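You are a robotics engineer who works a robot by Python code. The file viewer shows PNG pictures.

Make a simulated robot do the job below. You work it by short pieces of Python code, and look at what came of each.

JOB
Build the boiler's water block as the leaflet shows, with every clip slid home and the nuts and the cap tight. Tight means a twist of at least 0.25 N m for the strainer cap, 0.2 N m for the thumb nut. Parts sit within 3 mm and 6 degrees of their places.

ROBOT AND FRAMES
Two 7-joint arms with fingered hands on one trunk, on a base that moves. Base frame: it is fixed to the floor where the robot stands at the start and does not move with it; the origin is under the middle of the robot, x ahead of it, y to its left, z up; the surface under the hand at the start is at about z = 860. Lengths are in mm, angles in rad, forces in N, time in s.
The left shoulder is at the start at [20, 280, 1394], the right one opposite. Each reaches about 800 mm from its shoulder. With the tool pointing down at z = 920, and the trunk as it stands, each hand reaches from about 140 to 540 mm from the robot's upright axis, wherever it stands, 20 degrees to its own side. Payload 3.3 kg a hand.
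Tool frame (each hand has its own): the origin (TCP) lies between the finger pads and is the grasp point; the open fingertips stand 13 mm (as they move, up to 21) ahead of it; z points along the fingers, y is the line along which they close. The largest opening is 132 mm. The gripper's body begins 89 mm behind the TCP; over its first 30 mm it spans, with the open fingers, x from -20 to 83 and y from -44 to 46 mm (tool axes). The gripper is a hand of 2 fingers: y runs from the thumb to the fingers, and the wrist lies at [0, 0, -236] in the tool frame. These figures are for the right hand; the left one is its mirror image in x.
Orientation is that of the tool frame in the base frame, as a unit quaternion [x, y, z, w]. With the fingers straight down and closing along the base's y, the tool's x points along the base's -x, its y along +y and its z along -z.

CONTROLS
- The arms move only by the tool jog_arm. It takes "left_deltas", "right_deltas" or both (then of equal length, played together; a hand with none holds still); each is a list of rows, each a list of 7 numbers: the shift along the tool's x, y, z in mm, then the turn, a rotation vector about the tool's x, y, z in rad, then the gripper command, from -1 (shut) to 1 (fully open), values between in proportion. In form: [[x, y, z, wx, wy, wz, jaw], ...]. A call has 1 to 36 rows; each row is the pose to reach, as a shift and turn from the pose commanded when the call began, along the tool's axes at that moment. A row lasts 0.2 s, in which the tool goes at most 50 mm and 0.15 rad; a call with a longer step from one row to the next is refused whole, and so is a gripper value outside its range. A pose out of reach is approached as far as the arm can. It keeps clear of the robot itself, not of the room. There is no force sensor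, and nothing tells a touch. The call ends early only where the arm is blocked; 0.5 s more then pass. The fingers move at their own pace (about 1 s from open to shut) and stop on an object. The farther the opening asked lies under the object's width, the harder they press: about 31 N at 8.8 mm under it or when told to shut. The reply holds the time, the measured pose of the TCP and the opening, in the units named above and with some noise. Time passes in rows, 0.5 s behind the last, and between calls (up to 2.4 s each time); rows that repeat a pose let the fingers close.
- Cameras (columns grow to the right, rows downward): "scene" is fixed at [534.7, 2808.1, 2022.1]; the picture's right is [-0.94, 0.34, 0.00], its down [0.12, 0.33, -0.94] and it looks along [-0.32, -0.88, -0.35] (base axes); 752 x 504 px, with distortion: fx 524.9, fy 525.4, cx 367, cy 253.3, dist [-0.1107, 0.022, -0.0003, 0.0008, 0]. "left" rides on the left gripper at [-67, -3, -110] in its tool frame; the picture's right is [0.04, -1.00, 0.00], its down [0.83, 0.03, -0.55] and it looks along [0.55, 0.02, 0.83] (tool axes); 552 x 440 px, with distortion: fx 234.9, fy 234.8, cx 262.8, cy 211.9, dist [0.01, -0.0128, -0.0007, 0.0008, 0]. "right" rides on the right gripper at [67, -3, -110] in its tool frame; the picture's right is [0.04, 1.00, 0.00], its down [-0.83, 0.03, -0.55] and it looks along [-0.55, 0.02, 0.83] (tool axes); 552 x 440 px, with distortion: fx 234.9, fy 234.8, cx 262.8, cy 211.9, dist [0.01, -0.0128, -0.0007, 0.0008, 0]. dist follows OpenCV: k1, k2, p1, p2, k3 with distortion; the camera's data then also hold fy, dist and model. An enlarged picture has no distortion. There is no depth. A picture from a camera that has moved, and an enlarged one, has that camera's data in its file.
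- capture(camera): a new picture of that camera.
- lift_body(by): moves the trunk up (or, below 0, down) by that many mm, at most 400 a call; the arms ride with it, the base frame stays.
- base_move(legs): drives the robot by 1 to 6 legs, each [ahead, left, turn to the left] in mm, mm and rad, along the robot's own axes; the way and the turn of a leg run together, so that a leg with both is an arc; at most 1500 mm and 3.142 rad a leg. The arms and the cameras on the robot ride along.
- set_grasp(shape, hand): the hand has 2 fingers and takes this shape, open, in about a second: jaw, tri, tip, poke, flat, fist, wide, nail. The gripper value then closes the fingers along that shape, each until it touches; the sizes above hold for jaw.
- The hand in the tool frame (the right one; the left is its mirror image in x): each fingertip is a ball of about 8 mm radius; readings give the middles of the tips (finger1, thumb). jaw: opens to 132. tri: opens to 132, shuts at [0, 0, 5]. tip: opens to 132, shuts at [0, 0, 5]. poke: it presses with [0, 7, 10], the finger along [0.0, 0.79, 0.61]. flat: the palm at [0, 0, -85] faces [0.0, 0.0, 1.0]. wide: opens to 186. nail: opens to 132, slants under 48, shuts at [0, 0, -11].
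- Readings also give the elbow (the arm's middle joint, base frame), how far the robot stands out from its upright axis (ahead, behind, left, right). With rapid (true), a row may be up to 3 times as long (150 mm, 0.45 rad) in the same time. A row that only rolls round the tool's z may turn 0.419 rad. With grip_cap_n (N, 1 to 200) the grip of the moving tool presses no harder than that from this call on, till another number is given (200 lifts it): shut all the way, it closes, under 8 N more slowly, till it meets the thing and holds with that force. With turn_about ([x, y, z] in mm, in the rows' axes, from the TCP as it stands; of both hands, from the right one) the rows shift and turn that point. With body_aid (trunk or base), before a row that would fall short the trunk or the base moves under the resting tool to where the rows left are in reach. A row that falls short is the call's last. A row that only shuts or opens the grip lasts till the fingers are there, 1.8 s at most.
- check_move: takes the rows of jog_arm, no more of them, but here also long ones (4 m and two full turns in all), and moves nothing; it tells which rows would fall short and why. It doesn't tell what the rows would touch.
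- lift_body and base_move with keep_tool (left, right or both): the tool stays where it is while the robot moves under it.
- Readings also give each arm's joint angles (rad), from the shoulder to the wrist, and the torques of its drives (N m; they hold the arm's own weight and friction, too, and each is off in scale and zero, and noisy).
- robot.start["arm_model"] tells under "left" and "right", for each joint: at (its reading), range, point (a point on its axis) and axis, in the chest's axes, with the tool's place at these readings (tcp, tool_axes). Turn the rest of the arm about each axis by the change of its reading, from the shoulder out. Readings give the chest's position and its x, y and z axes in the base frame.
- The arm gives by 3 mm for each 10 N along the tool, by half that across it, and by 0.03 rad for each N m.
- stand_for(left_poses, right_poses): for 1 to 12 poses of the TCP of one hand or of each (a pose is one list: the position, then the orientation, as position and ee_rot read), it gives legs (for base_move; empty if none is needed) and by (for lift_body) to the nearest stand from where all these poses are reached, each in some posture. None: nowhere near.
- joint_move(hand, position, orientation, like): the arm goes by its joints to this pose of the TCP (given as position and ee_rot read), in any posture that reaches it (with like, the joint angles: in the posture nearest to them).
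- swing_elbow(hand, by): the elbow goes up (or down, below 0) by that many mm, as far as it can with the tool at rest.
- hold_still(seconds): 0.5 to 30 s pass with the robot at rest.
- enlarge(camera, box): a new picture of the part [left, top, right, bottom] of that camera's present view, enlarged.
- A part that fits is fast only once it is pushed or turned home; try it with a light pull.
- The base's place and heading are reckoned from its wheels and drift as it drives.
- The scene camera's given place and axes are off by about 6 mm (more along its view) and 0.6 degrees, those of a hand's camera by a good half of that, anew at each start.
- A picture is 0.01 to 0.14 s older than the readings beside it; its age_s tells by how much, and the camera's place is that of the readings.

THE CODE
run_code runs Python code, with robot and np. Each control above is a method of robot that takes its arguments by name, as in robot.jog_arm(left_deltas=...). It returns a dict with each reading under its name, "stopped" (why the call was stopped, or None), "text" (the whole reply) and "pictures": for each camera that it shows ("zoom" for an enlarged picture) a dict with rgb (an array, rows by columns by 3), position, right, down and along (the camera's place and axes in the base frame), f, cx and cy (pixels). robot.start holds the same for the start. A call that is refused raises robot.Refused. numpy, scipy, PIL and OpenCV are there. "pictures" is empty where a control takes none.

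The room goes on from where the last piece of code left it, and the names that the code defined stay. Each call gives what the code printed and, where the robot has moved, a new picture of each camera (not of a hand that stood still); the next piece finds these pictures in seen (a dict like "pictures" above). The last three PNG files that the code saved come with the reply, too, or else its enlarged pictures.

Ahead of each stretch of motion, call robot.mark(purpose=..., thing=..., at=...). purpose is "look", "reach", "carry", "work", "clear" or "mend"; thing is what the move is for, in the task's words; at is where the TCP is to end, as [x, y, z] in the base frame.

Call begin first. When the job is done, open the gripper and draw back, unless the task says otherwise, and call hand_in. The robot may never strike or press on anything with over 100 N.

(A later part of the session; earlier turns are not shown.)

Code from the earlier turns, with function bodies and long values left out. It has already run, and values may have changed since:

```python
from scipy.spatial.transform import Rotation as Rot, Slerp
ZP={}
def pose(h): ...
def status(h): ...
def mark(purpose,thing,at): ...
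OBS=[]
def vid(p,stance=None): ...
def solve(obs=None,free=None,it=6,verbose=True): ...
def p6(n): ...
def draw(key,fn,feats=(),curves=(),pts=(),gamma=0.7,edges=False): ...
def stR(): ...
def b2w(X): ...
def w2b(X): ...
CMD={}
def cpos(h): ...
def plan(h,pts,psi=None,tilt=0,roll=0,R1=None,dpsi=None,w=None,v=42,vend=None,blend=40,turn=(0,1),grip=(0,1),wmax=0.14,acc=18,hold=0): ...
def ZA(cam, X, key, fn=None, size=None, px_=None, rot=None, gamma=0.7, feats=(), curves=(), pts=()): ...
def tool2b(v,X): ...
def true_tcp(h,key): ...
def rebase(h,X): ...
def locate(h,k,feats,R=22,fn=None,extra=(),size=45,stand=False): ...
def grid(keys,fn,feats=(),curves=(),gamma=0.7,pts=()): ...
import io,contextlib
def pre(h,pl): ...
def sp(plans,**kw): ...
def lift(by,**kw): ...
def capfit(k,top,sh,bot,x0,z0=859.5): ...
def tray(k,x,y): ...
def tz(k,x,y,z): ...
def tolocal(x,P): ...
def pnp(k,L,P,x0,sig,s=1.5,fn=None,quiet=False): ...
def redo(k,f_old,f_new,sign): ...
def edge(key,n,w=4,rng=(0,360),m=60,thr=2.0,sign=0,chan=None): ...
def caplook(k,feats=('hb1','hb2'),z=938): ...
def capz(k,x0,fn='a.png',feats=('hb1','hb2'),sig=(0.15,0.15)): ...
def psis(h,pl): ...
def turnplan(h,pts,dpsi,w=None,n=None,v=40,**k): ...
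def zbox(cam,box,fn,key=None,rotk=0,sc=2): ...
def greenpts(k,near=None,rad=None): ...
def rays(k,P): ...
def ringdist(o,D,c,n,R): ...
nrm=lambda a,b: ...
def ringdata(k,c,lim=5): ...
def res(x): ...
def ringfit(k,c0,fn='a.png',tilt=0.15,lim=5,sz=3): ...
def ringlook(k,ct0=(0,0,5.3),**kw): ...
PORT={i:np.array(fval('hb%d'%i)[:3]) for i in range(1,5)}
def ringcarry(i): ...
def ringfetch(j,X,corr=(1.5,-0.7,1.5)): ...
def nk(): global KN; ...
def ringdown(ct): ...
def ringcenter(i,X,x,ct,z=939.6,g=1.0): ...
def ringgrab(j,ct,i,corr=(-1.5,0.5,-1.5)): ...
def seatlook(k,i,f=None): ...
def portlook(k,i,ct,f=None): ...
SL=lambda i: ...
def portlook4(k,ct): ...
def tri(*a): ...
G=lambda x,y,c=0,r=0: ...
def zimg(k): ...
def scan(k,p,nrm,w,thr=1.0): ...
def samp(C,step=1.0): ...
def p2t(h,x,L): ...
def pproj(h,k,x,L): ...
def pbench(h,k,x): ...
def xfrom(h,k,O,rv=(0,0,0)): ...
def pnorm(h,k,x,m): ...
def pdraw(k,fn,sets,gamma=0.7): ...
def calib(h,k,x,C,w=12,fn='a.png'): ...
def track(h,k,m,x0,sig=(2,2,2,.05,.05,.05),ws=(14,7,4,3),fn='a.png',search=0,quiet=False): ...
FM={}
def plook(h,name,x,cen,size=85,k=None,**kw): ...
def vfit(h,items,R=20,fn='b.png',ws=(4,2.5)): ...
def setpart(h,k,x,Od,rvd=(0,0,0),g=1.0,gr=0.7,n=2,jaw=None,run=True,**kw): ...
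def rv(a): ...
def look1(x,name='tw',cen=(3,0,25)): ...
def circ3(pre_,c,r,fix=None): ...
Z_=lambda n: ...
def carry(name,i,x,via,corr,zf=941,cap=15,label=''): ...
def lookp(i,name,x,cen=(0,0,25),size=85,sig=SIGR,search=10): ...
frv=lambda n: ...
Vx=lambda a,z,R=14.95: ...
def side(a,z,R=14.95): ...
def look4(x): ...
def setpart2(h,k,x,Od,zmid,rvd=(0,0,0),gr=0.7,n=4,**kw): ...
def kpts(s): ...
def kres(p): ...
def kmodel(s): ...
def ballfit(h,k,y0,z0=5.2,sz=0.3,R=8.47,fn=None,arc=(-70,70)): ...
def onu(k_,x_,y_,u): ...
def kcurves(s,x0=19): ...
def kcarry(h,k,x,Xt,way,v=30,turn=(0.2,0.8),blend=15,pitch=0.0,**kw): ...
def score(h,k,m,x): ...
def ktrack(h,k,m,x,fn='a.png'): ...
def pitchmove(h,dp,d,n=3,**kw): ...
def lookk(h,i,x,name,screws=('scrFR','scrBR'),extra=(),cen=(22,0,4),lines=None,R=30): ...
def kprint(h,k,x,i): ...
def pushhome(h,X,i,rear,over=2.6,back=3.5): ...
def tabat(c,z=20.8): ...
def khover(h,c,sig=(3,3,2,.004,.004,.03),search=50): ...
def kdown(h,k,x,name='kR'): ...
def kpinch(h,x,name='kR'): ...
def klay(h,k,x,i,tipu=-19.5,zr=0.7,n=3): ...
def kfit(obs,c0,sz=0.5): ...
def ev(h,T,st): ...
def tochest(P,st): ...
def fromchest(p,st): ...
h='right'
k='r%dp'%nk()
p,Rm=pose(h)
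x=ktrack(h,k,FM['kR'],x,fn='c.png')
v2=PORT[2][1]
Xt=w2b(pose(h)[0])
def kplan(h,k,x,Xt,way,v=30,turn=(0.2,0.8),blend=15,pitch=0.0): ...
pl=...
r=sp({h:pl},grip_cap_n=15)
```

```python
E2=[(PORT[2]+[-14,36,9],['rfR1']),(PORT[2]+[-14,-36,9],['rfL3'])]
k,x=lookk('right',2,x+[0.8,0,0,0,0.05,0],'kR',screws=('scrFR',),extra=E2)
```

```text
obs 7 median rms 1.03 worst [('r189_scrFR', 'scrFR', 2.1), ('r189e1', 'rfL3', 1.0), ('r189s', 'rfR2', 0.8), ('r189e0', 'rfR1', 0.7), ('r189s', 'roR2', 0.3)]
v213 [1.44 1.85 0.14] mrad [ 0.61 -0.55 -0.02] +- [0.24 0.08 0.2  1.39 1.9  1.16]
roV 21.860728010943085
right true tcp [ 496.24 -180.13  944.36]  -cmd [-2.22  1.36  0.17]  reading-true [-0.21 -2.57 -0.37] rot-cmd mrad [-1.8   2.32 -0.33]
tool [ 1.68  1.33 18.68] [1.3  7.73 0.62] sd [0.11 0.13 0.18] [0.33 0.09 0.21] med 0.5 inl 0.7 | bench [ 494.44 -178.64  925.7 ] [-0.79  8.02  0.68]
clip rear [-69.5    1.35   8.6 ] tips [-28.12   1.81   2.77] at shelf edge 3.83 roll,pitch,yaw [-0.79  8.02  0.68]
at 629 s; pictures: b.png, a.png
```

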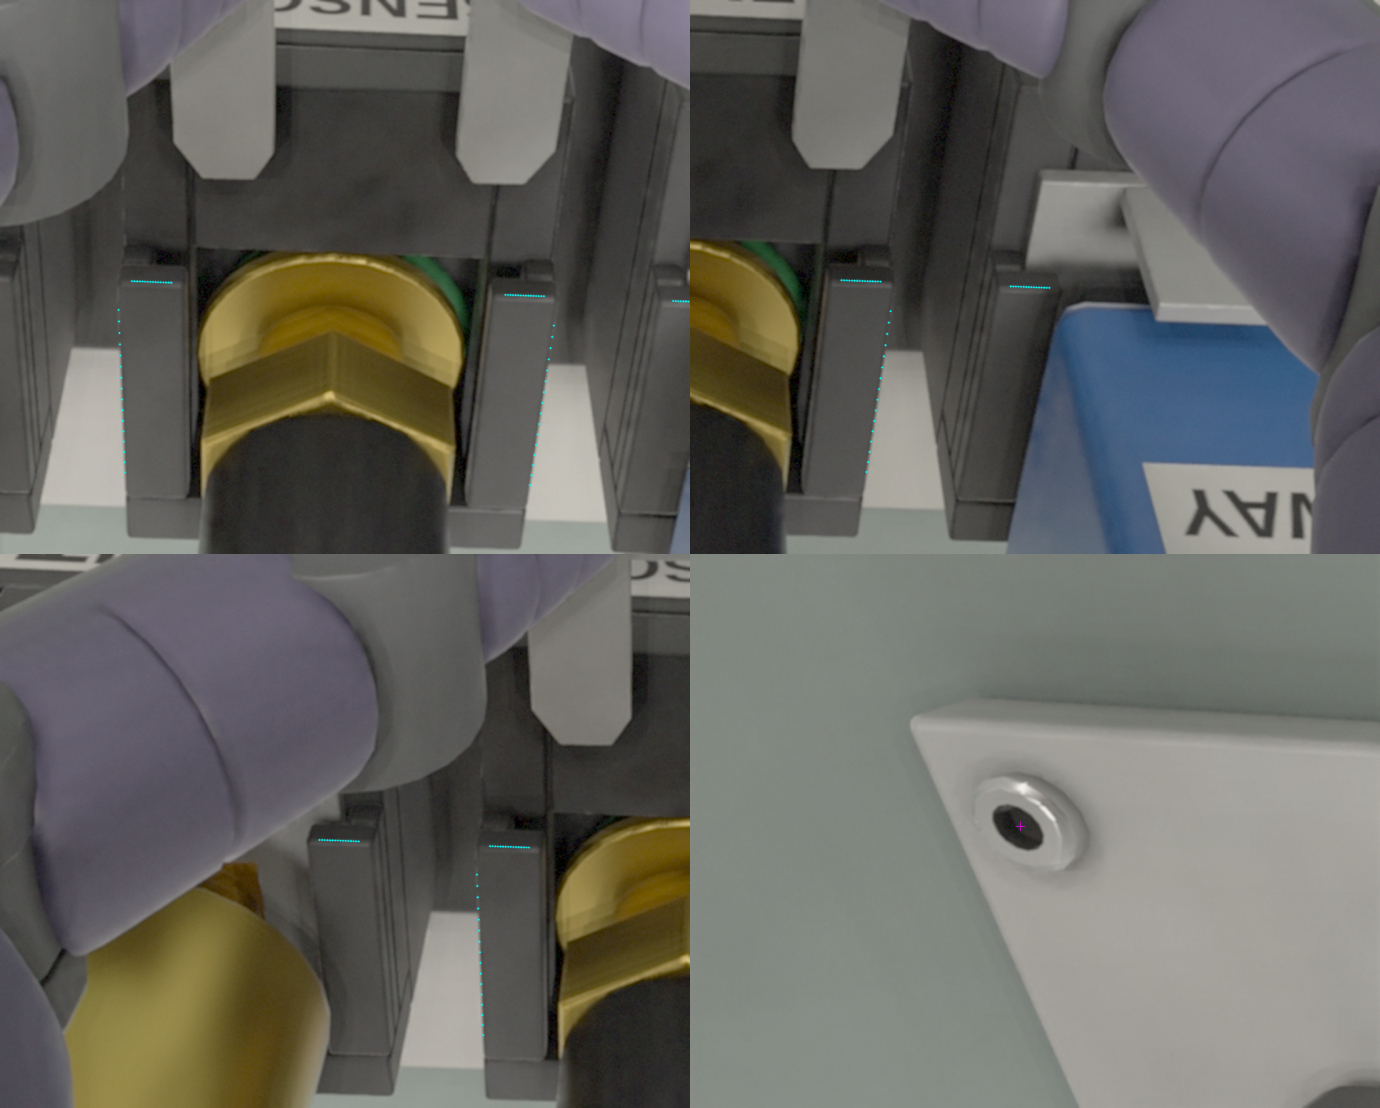

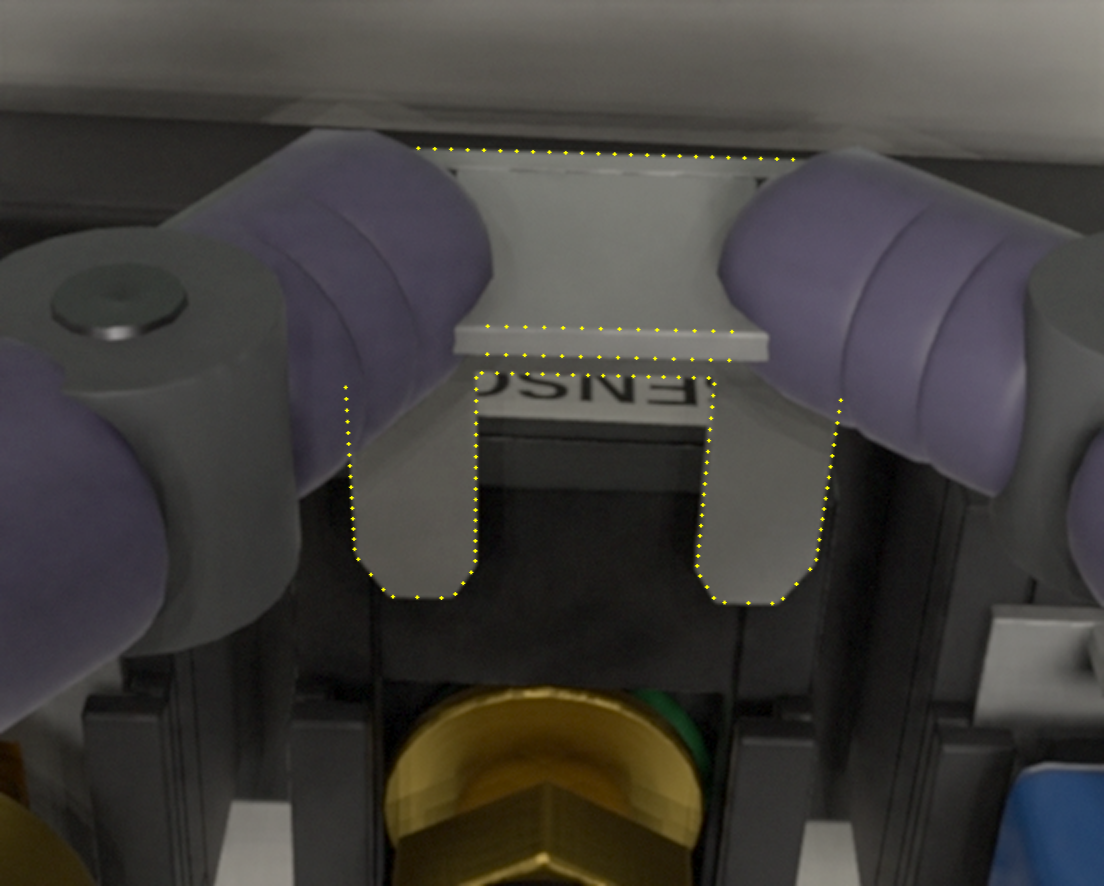

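```python
r=klay(h,k,x,2,zr=0.6,n=4);print(r['stopped'])
xg=x.copy();xg[4]=np.radians(0.5);xg[0]=0.2;xg[2]=19.2
k,x=lookk('right',2,xg,'kR',screws=('scrFR',),extra=E2)
```

```text
lay [ 6.22 -1.57 -7.74] [ 0.55 -0.   -0.55]
right uvz [ 503.64 -184.42  936.4 ] psi 180.66 lean(mrad) [-4.95 19.49] w 16.5 tips [[0.3, 15.9, 3.4], [0.1, -13.7, 3.8]]
   q [1.592, -0.161, -2.011, 1.733, -1.117, -0.066, 2.532] tau [11.19, 1.16, 3.43, 0.42, -0.01, 0.06, 0.0] elbow [ 640. -310. 1333.] chest z 1337.3 t 630.4
   meas-cmd [ 1.17 -2.66 -0.22] rot mrad [-2.1   1.51 -1.21] rows 4
None
obs 5 median rms 0.71 worst [('r190_scrFR', 'scrFR', 1.3), ('r190s', 'rfR2', 0.7), ('r190s', 'rfL2', 0.6), ('r190e1', 'rfL3', 0.5), ('r190e0', 'rfR1', 0.3)]
v214 [2.11 4.15 1.46] mrad [-1.01  0.19  1.97] +- [0.26 0.31 0.29 1.5  1.92 1.29]
roV 21.856366091075433
right true tcp [ 502.23 -181.07  938.74]  -cmd [-0.23  0.69  2.12]  reading-true [ 1.41 -3.35 -2.34] rot-cmd mrad [-7.04  2.28 -4.42]
tool [ 0.27  1.27 18.95] [1.07 1.91 0.76] sd [0.11 0.12 0.17] [0.36 0.09 0.21] med 0.52 inl 0.83 | bench [ 501.86 -179.53  919.81] [-0.23  2.2  -0.27]
clip rear [-62.08   0.47   2.71] tips [-20.31   0.27   1.11] at shelf edge 1.69 roll,pitch,yaw [-0.23  2.2  -0.27]
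at 630 s; pictures: scene, right, b.png, a.png
```

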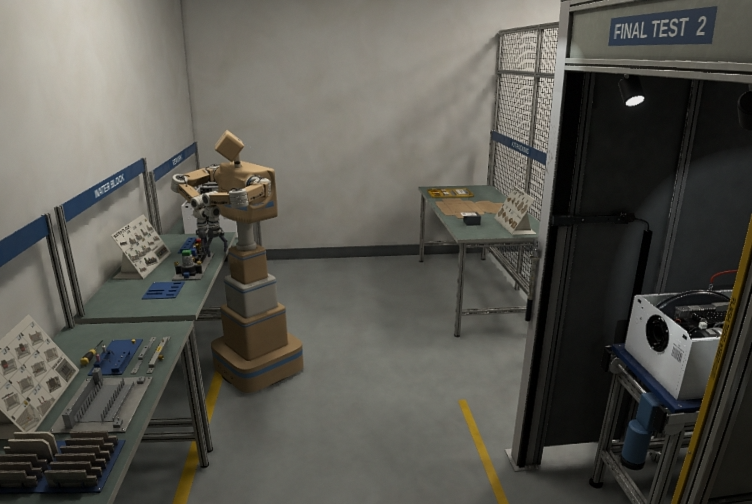

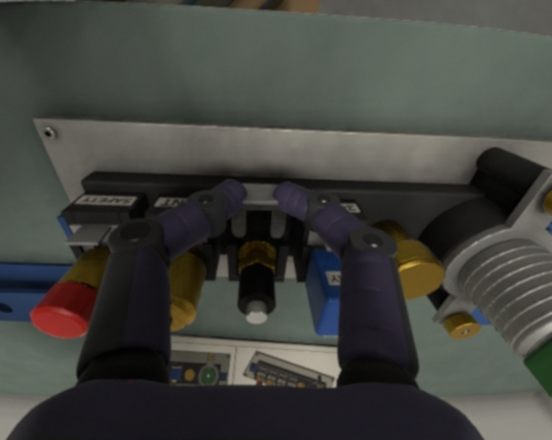

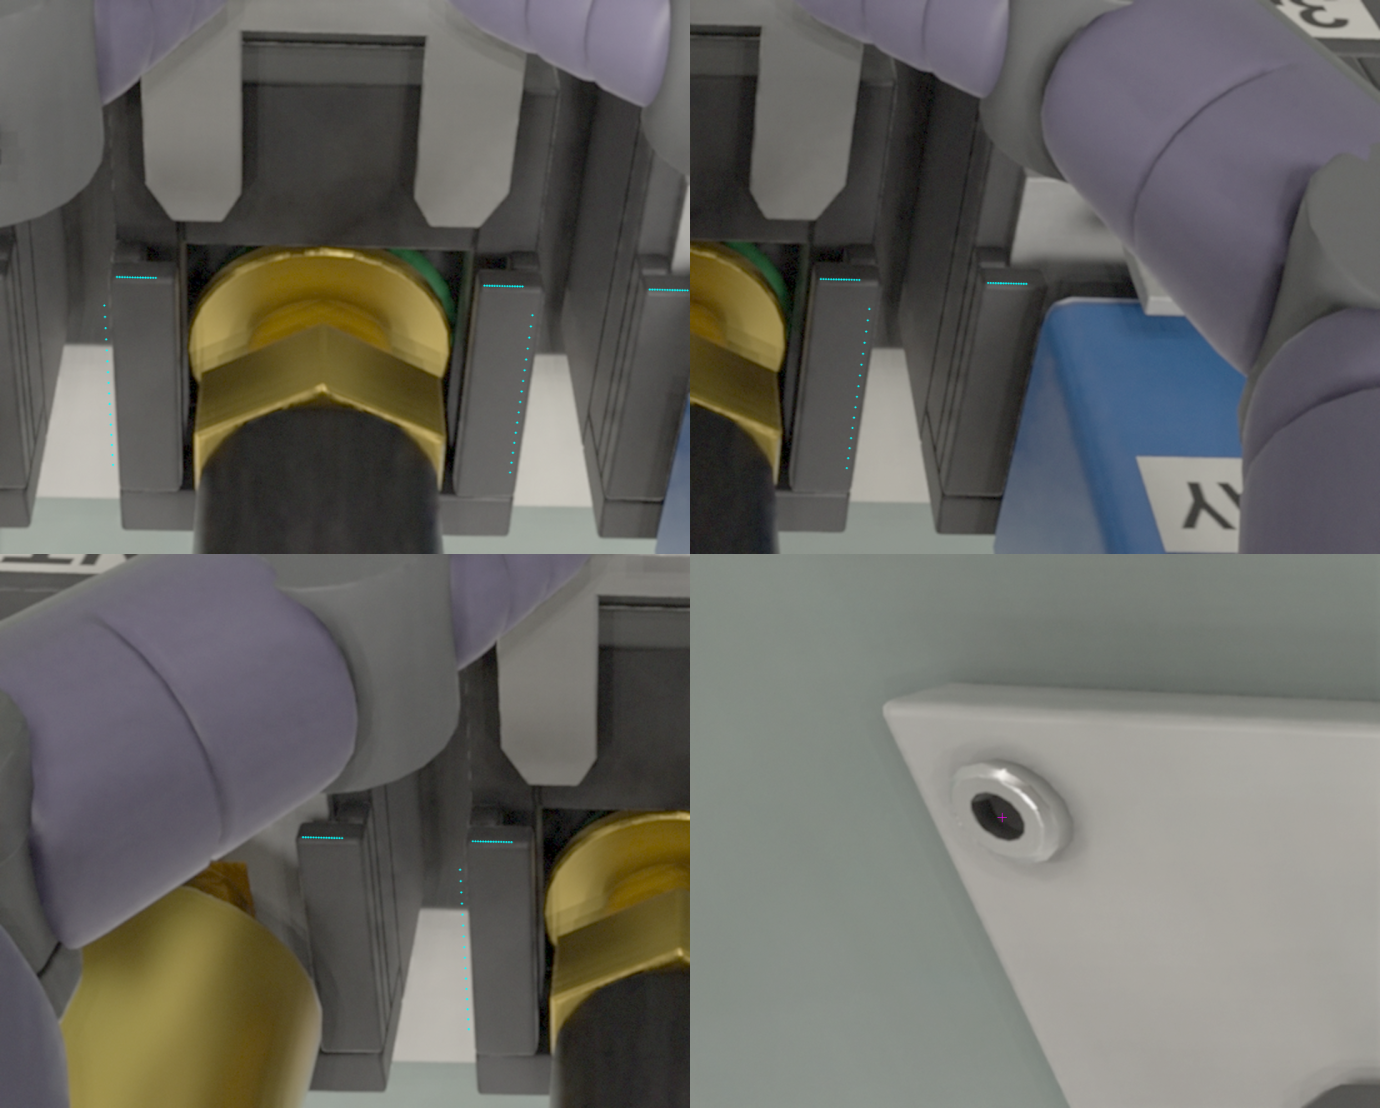

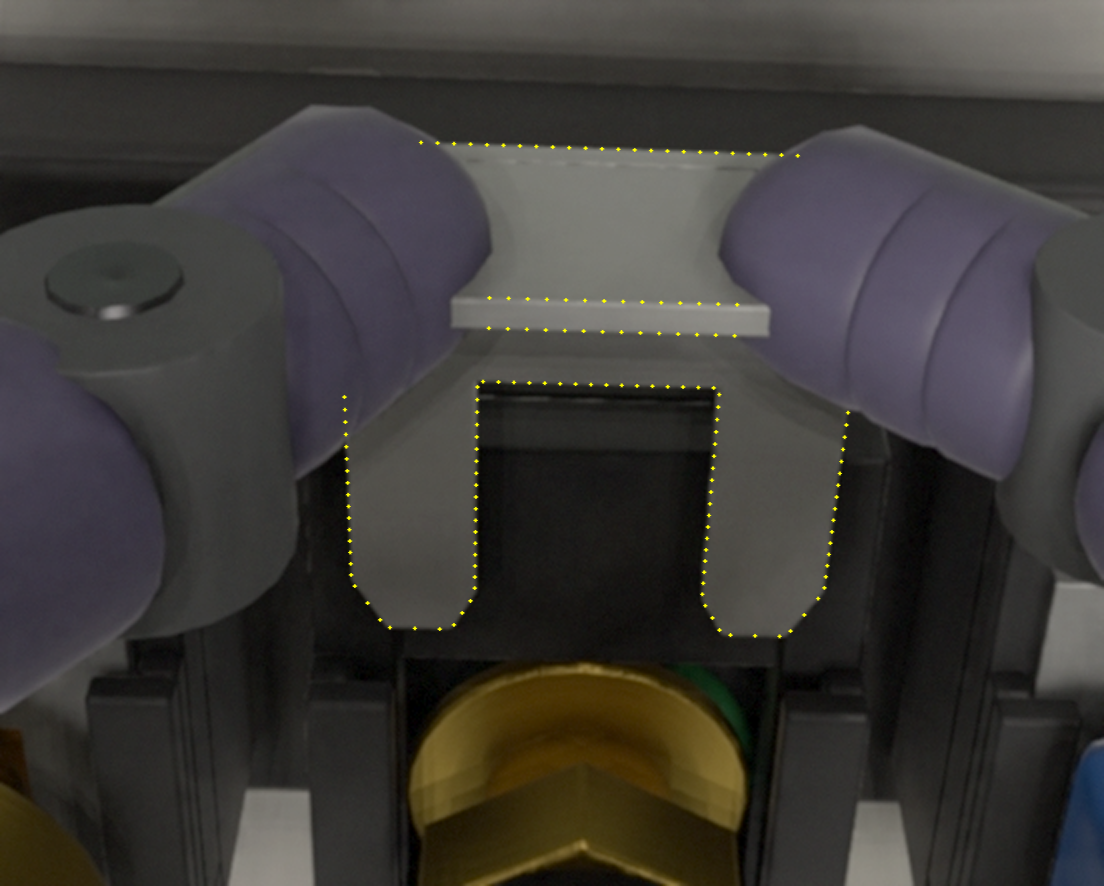

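```python
v=vid(ZP['r190s'])
for w_ in(10,5,2.5):
    OBS[:]=[o for o in OBS if not(o['v']==v and o['key']=='r190s')]
    for f in['rfL2','rfR2','roL2','roR2']: edge('r190s',f,w=w_ if f.startswith('ro') else 3,rng=(0,360))
    solve([o for o in OBS if o['v']==v],lambda n:n.startswith(v+'_'),verbose=w_==2.5)
p6(v);X=true_tcp(h,'r190s');kprint(h,k,x,2);grid(['r190s','r190_scrFR'],'b.png',feats=['rfL2','rfR2','roL2','roR2','scrFR'],gamma=0.5)
```

```text
obs 7 median rms 0.85 worst [('r190_scrFR', 'scrFR', 3.3), ('r190s', 'rfL2', 0.8), ('r190s', 'rfR2', 0.6), ('r190e1', 'rfL3', 0.5), ('r190e0', 'rfR1', 0.3)]
v214 [2.48 3.26 0.81] mrad [-0.73  0.5   2.41] +- [0.08 0.07 0.11 1.28 1.45 0.91]
right true tcp [ 502.84 -181.82  938.09]  -cmd [ 0.37 -0.06  1.47]  reading-true [ 0.8  -2.61 -1.69] rot-cmd mrad [-6.86  2.66 -3.98]
clip rear [-61.48  -0.27   2.06] tips [-19.72  -0.45   0.44] at shelf edge 1.06 roll,pitch,yaw [-0.22  2.22 -0.24]
at 630 s; pictures: b.png
```

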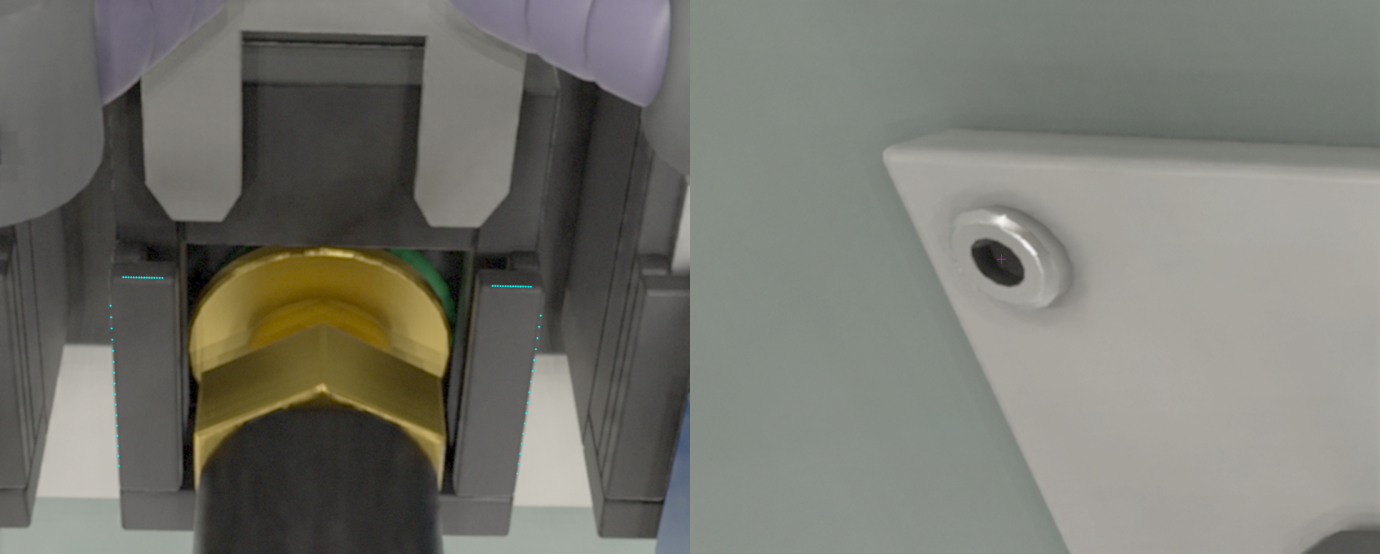

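```python
rebase(h,X);R0=CMD[h][1]
mark('work','clip of port 2 (pressure sensor)',X+[26,0.3,-1.4])
pl=[(b2w(X+d),R0,-1) for d in np.array([[1.5,0.3,-1.3],[4.5,0.3,-1.4],[8.5,0.3,-1.4],[12,0.3,-1.4]])]
r=sp({h:pl},grip_cap_n=15);print(r['stopped'])
xg=x.copy();xg[4]=np.radians(0.2);xg[0]=0.0
k,x=lookk('right',2,xg,'kR',screws=('scrFR',),extra=E2[:1])
```

```text
right uvz [ 515.5  -184.36  937.2 ] psi 180.66 lean(mrad) [-4.95 19.49] w 16.5 tips [[0.3, 15.9, 3.4], [0.1, -13.7, 3.8]]
   q [1.593, -0.131, -2.019, 1.723, -1.107, -0.061, 2.492] tau [11.82, 0.81, 3.45, 0.21, -0.28, 0.06, -0.08] elbow [ 649. -315. 1334.] chest z 1337.3 t 631.5
   meas-cmd [ 0.67 -2.85  0.52] rot mrad [-2.1   1.51 -1.21] rows 4
None
obs 6 median rms 1.62 worst [('r191s', 'rfR2', 3.1), ('r191e0', 'rfR1', 1.2), ('r191s', 'rfL2', 0.9), ('r191s', 'roR2', 0.6), ('r191s', 'roL2', 0.5)]
v215 [-0.36  2.4   0.38] mrad [ 2.38 -0.5   0.65] +- [0.21 0.05 0.21 1.46 1.91 1.1 ]
roV 21.860088984315702
right true tcp [ 513.98 -182.17  936.27]  -cmd [-0.86 -0.66 -0.42]  reading-true [ 1.53 -2.19  0.94] rot-cmd mrad [-3.84  2.54 -4.45]
tool [-0.27  1.3  18.78] [ 1.6  -0.89  0.88] sd [0.13 0.13 0.2 ] [0.51 0.1  0.25] med 0.7 inl 0.8 | bench [ 514.13 -180.53  917.51] [-0.56 -0.59 -0.41]
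clip rear [-49.81  -0.54   0.41] tips [-8.01 -0.83  0.84] at shelf edge 0.56 roll,pitch,yaw [-0.56 -0.59 -0.41]
at 632 s; pictures: scene, right, b.png, a.png
```

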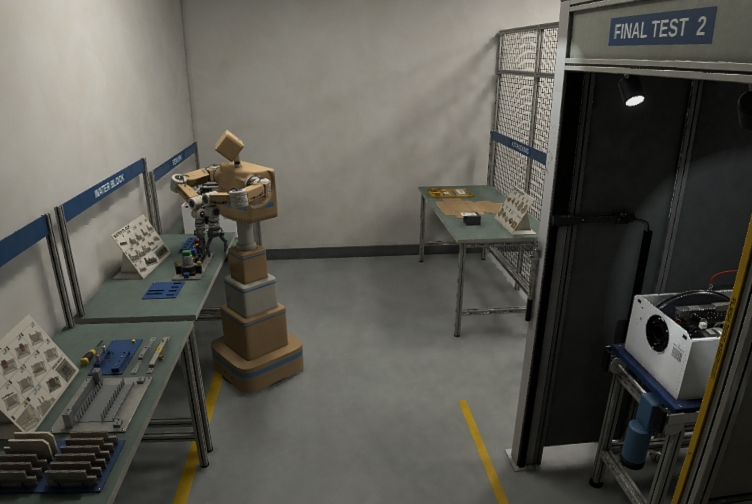

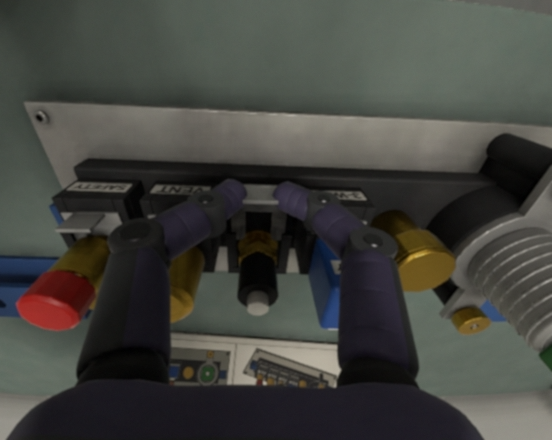

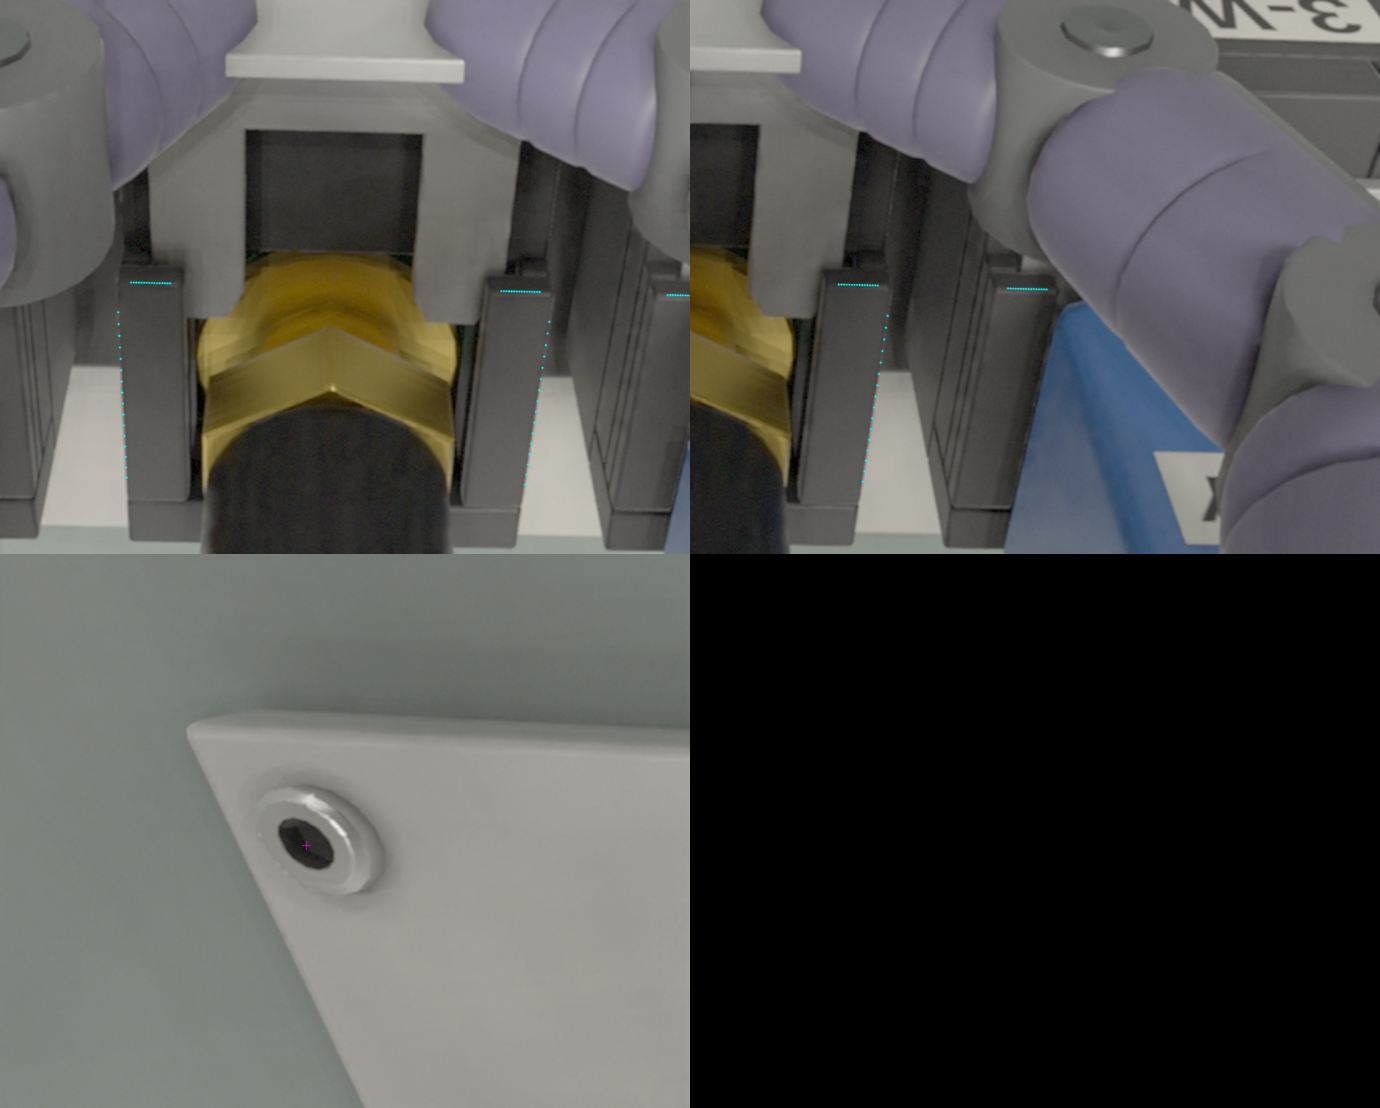

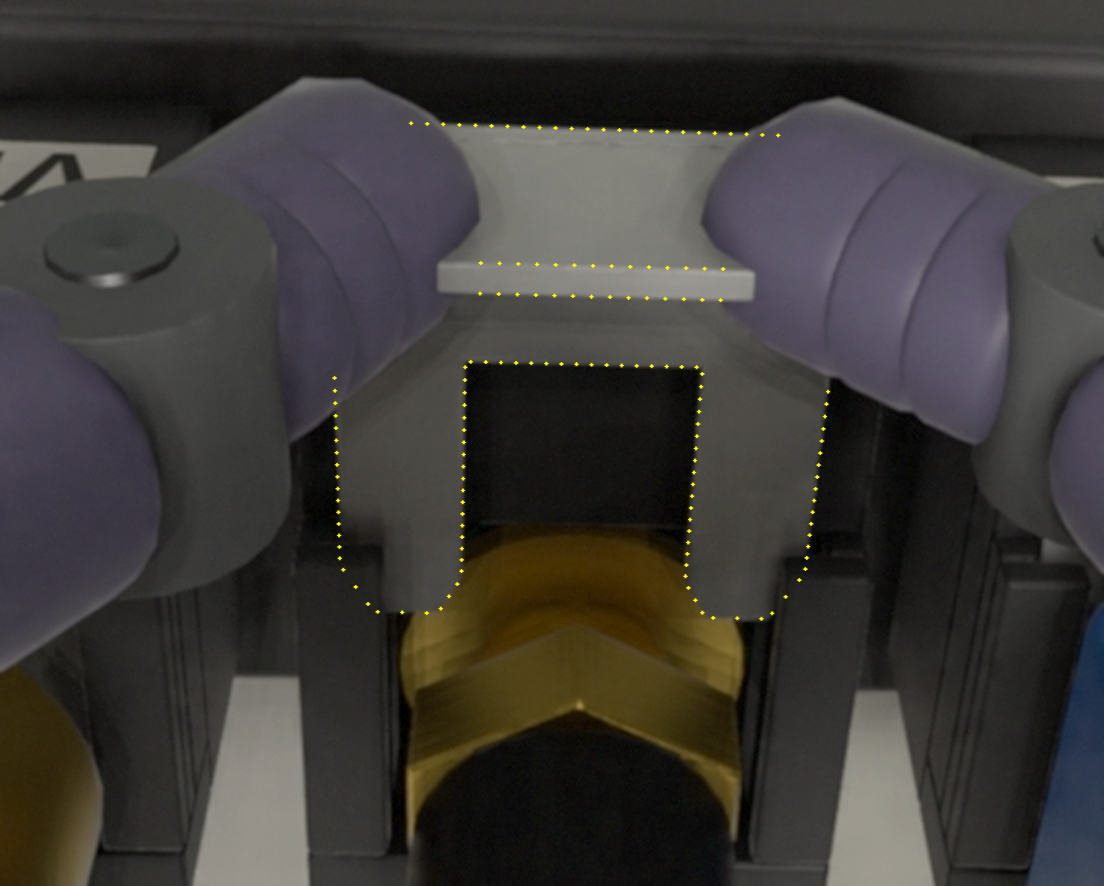

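```python
p0,R0=CMD[h];X=cpos(h)
pl=[(b2w(X+d),R0,-1) for d in np.array([[2.5,0.6,0.1],[6,0.6,0.1],[10,0.6,0.1],[13.5,0.6,0.1]])]
r=sp({h:pl},grip_cap_n=15);print(r['stopped'])
k,x=lookk('right',2,x,'kRs',screws=('scrFR',),extra=[],cen=(14,0,4),lines=['rfL2','roL2','roR2'])
```

```text
right uvz [ 528.23 -183.32  936.01] psi 180.68 lean(mrad) [-4.65 17.49] w 16.6 tips [[0.3, 15.9, 3.4], [0.1, -13.7, 3.8]]
   q [1.599, -0.105, -2.026, 1.705, -1.1, -0.049, 2.45] tau [11.31, 0.89, 3.24, -0.76, -0.13, -0.11, -0.08] elbow [ 653. -322. 1334.] chest z 1337.3 t 632.7
   meas-cmd [-0.11 -2.41 -0.77] rot mrad [-4.09  1.21 -0.94] rows 4
None
obs 4 median rms 0.87 worst [('r192s', 'roL2', 0.9), ('r192s', 'rfL2', 0.8), ('r192s', 'roR2', 0.4), ('r192_scrFR', 'scrFR', 0.2)]
v216 [-0.85  1.3   0.19] mrad [ 0.8  -0.    1.39] +- [0.2  0.05 0.23 1.54 1.92 1.07]
roV 21.895265586809955
right true tcp [ 527.07 -181.59  936.3 ]  -cmd [-1.27 -0.67 -0.49]  reading-true [ 1.16 -1.74 -0.29] rot-cmd mrad [-3.76  1.05 -3.2 ]
tool [ 0.19  1.2  18.13] [ 1.95 -0.1   1.4 ] sd [0.21 0.33 0.35] [1.73 0.11 1.01] med 0.44 inl 0.95 | bench [ 526.8  -180.06  918.19] [-0.91  0.11 -0.85]
clip rear [-37.14  -0.07   1.09] tips [ 4.65 -0.69  1.01] at shelf edge 1.09 roll,pitch,yaw [-0.91  0.11 -0.85]
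at 633 s; pictures: scene, right, b.png, a.png
```

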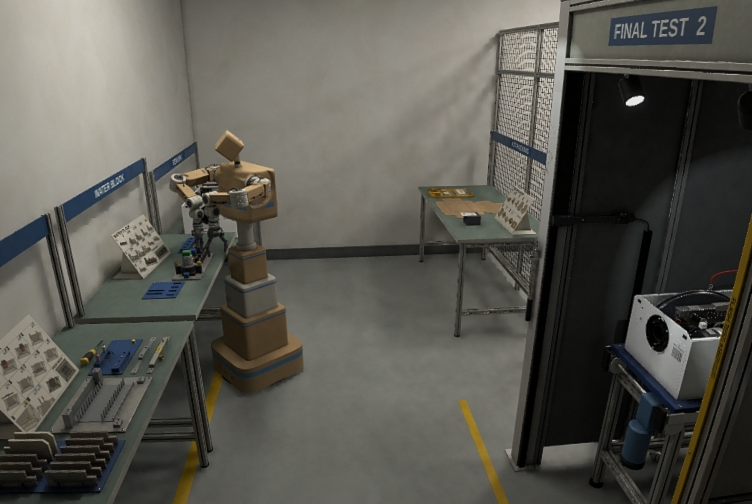

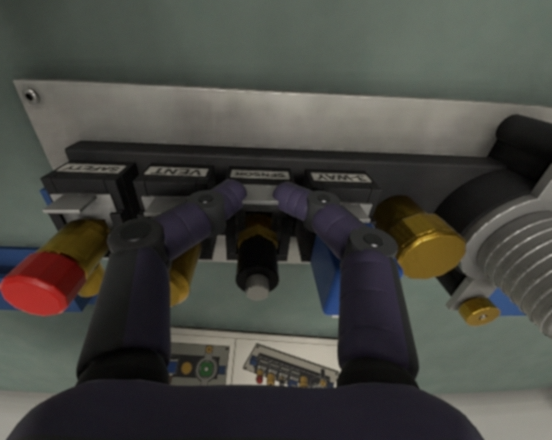

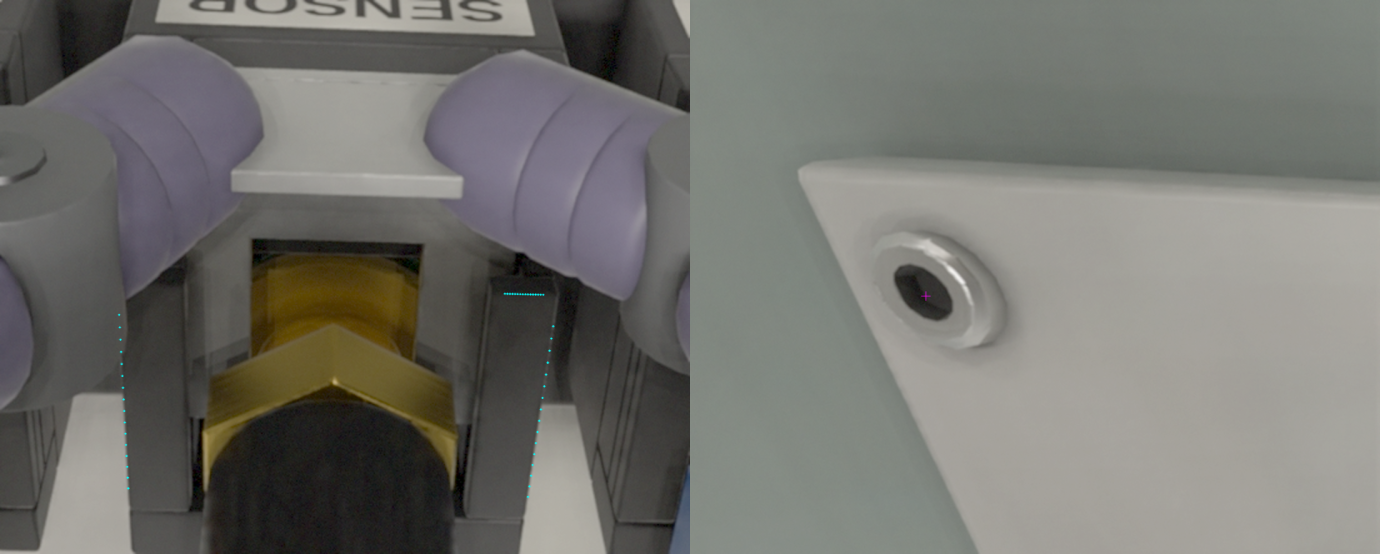

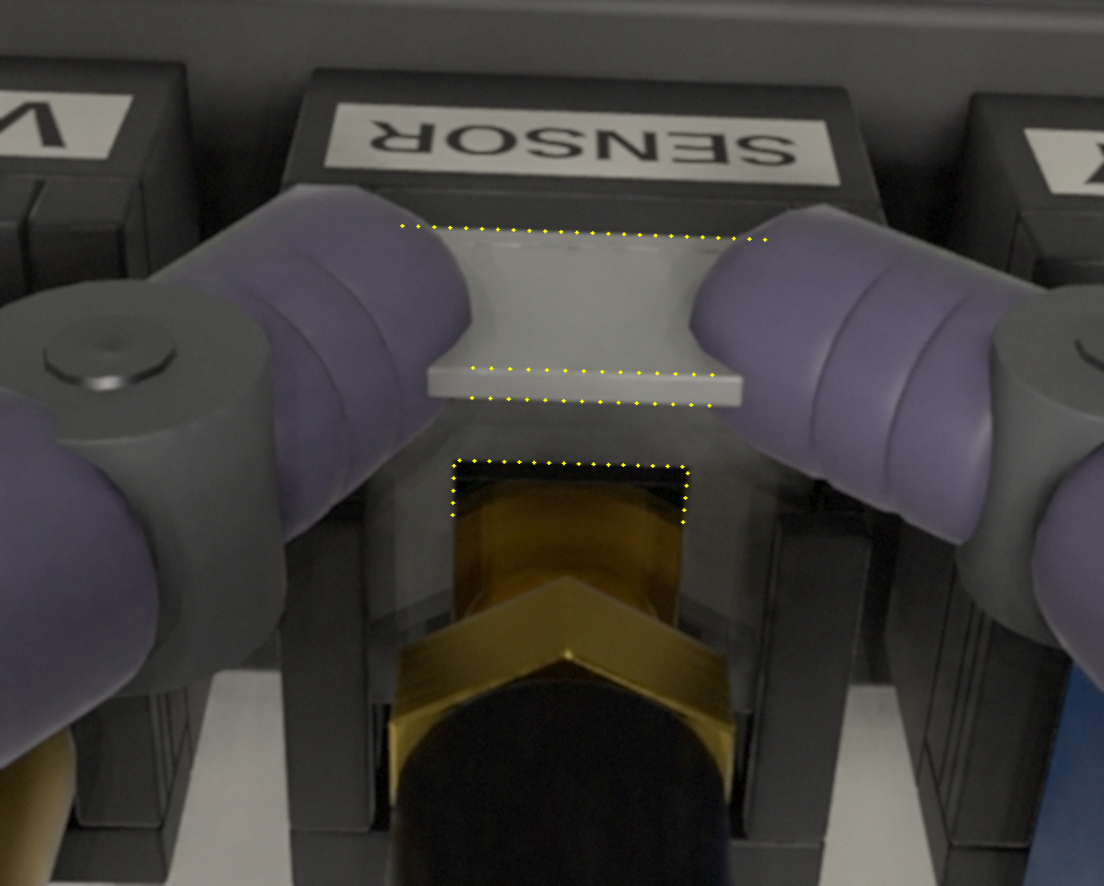

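```python
X=true_tcp(h,k);mark('work','clip of port 2 (pressure sensor): push home',[530,PORT[2][1],933.8])
r=pushhome(h,X,2,-37.1,over=3.0);print(r['stopped'])
kk='r%d'%nk()
X=locate(h,kk,['scrFR'],R=30)
ZA(h,PORT[2]+[-20,0,12],kk+'s',size=80,rot=False);draw(kk+'s','a.png',feats=['rfL2','rfR2','roL2','roR2'],gamma=0.5)
```

```text
right true tcp [ 527.07 -181.59  936.3 ]  -cmd [-1.27 -0.67 -0.49]  reading-true [ 1.16 -1.74 -0.29] rot-cmd mrad [-3.76  1.05 -3.2 ]
right uvz [ 523.25 -182.71  933.81] psi 180.69 lean(mrad) [-22.74  16.79] w 0.2 tips [[-0.2, 5.5, 5.0], [0.5, -4.5, 4.0]]
   q [1.583, -0.098, -2.026, 1.689, -1.086, -0.044, 2.426] tau [17.32, 7.41, -1.32, -5.39, -4.79, -3.15, -0.18] elbow [ 653. -323. 1331.] chest z 1337.6 t 636.7
   meas-cmd [-9.14 -2.71  0.01] rot mrad [-4.8  19.3  -0.73] rows 8
None
obs 1 median rms 0.08 worst [('r193_scrFR', 'scrFR', 0.1)]
v217 [ 0.17  0.89 -0.82] mrad [ 0.84 -0.37 -0.22] +- [0.31 0.65 0.7  1.91 1.97 1.9 ]
right true tcp [ 523.15 -179.99  932.82]  -cmd [-9.24  0.01 -0.98]  reading-true [ 0.1  -2.72  0.99] rot-cmd mrad [-3.24 20.23 -3.37]
at 637 s; pictures: scene, right, a.png
```

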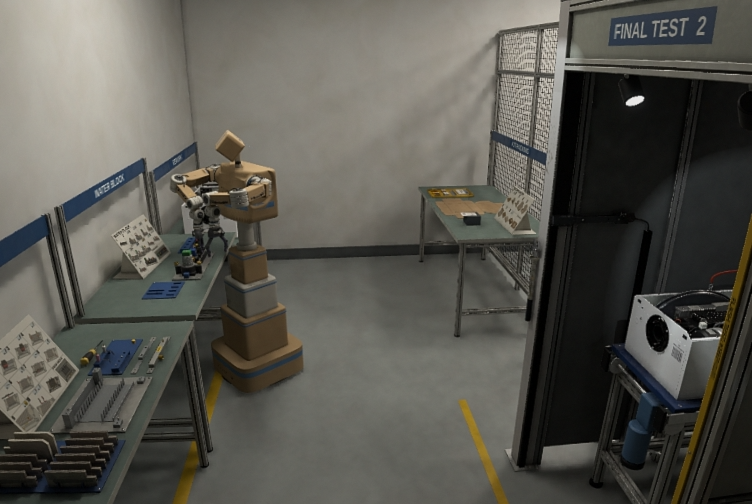

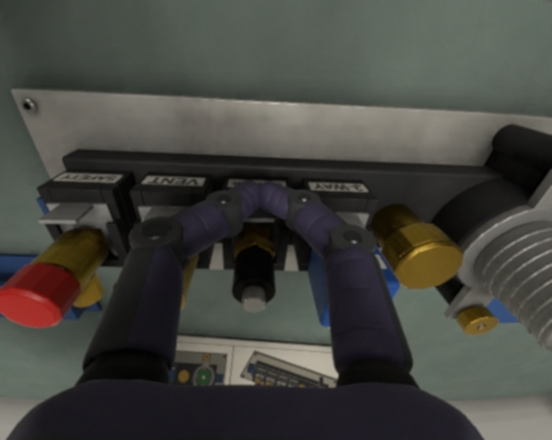

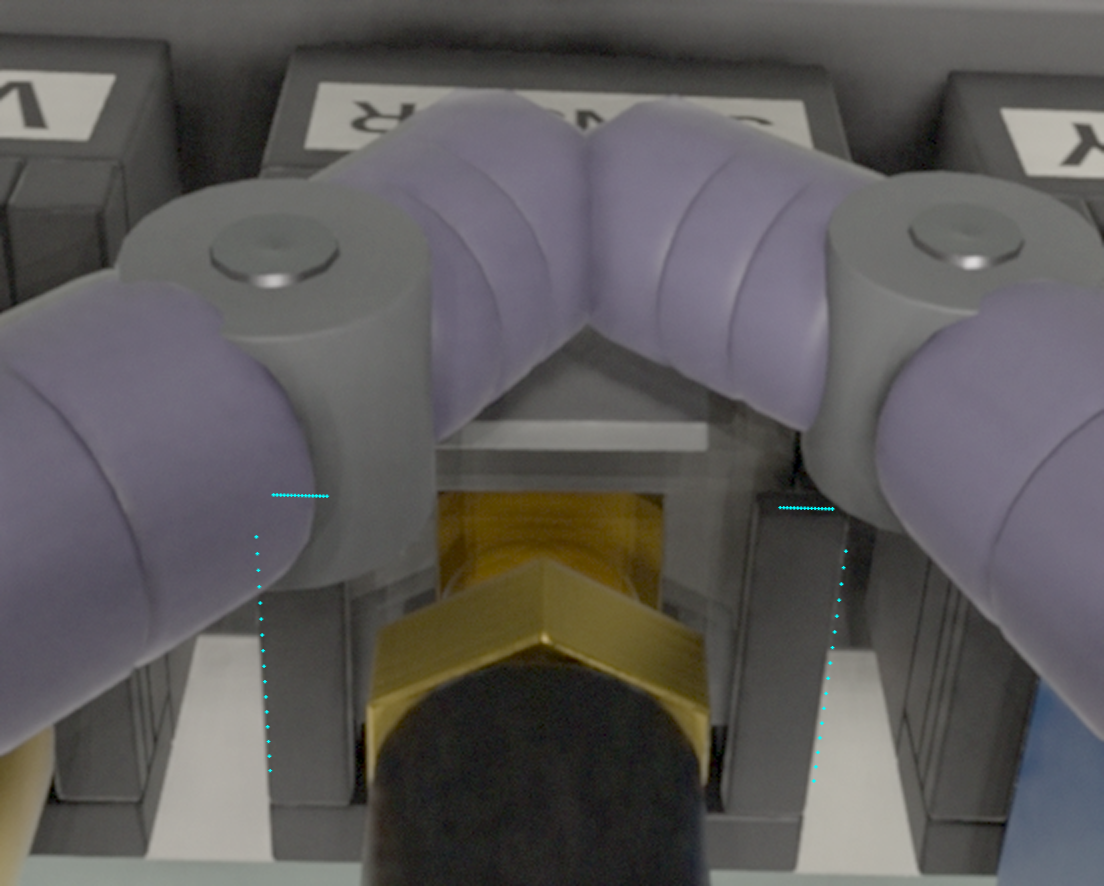

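```python
with contextlib.redirect_stdout(io.StringIO()): vfit(h,[(kk+'s',['rfL2','roL2','roR2'])],R=6,fn=None)
X=true_tcp(h,kk+'s')
C=[('l',(1.73,-6,18.7),(1.73,9,18.7)),('l',(0,-5,18.7),(0,9,18.7)),('l',(18.08,-7,1.65),(18.08,8,1.65)),('l',(19,8.83,1.65),(27,8.83,1.65)),('l',(19,-8.83,1.65),(27,-8.83,1.65))]
y=track(h,kk+'s',samp(C),xfrom(h,kk+'s',PORT[2]*[1,1,0]+[-32.5,0,917.3]),sig=(3,2,1,.02,.06,.05),search=20,fn='a.png');kprint(h,kk+'s',y,2)
ZA(h,PORT[2]+[2,0,8],kk+'t',size=45,rot=False);draw(kk+'t','b.png',gamma=0.4)
ZA('left',PORT[2]+[-20,0,12],'l%st'%kk[1:],size=70,rot=False);draw('l%st'%kk[1:],'c.png',gamma=0.5)
```

```text
right true tcp [ 522.28 -179.93  932.98]  -cmd [-10.11   0.06  -0.82]  reading-true [ 0.97 -2.78  0.83] rot-cmd mrad [-2.43 18.11  1.18]
tool [-10.7   -0.98  16.2 ] [ 1.13 -0.54 -0.86] sd [0.5  0.33 0.66] [1.02 0.14 0.83] med 0.17 inl 0.68 | bench [ 532.65 -180.44  916.55] [0.   0.64 1.66]
clip rear [-31.29  -0.45  -0.55] tips [10.49  0.76 -1.02] at shelf edge -0.50 roll,pitch,yaw [0.   0.64 1.66]
at 637 s; pictures: a.png, b.png, c.png
```

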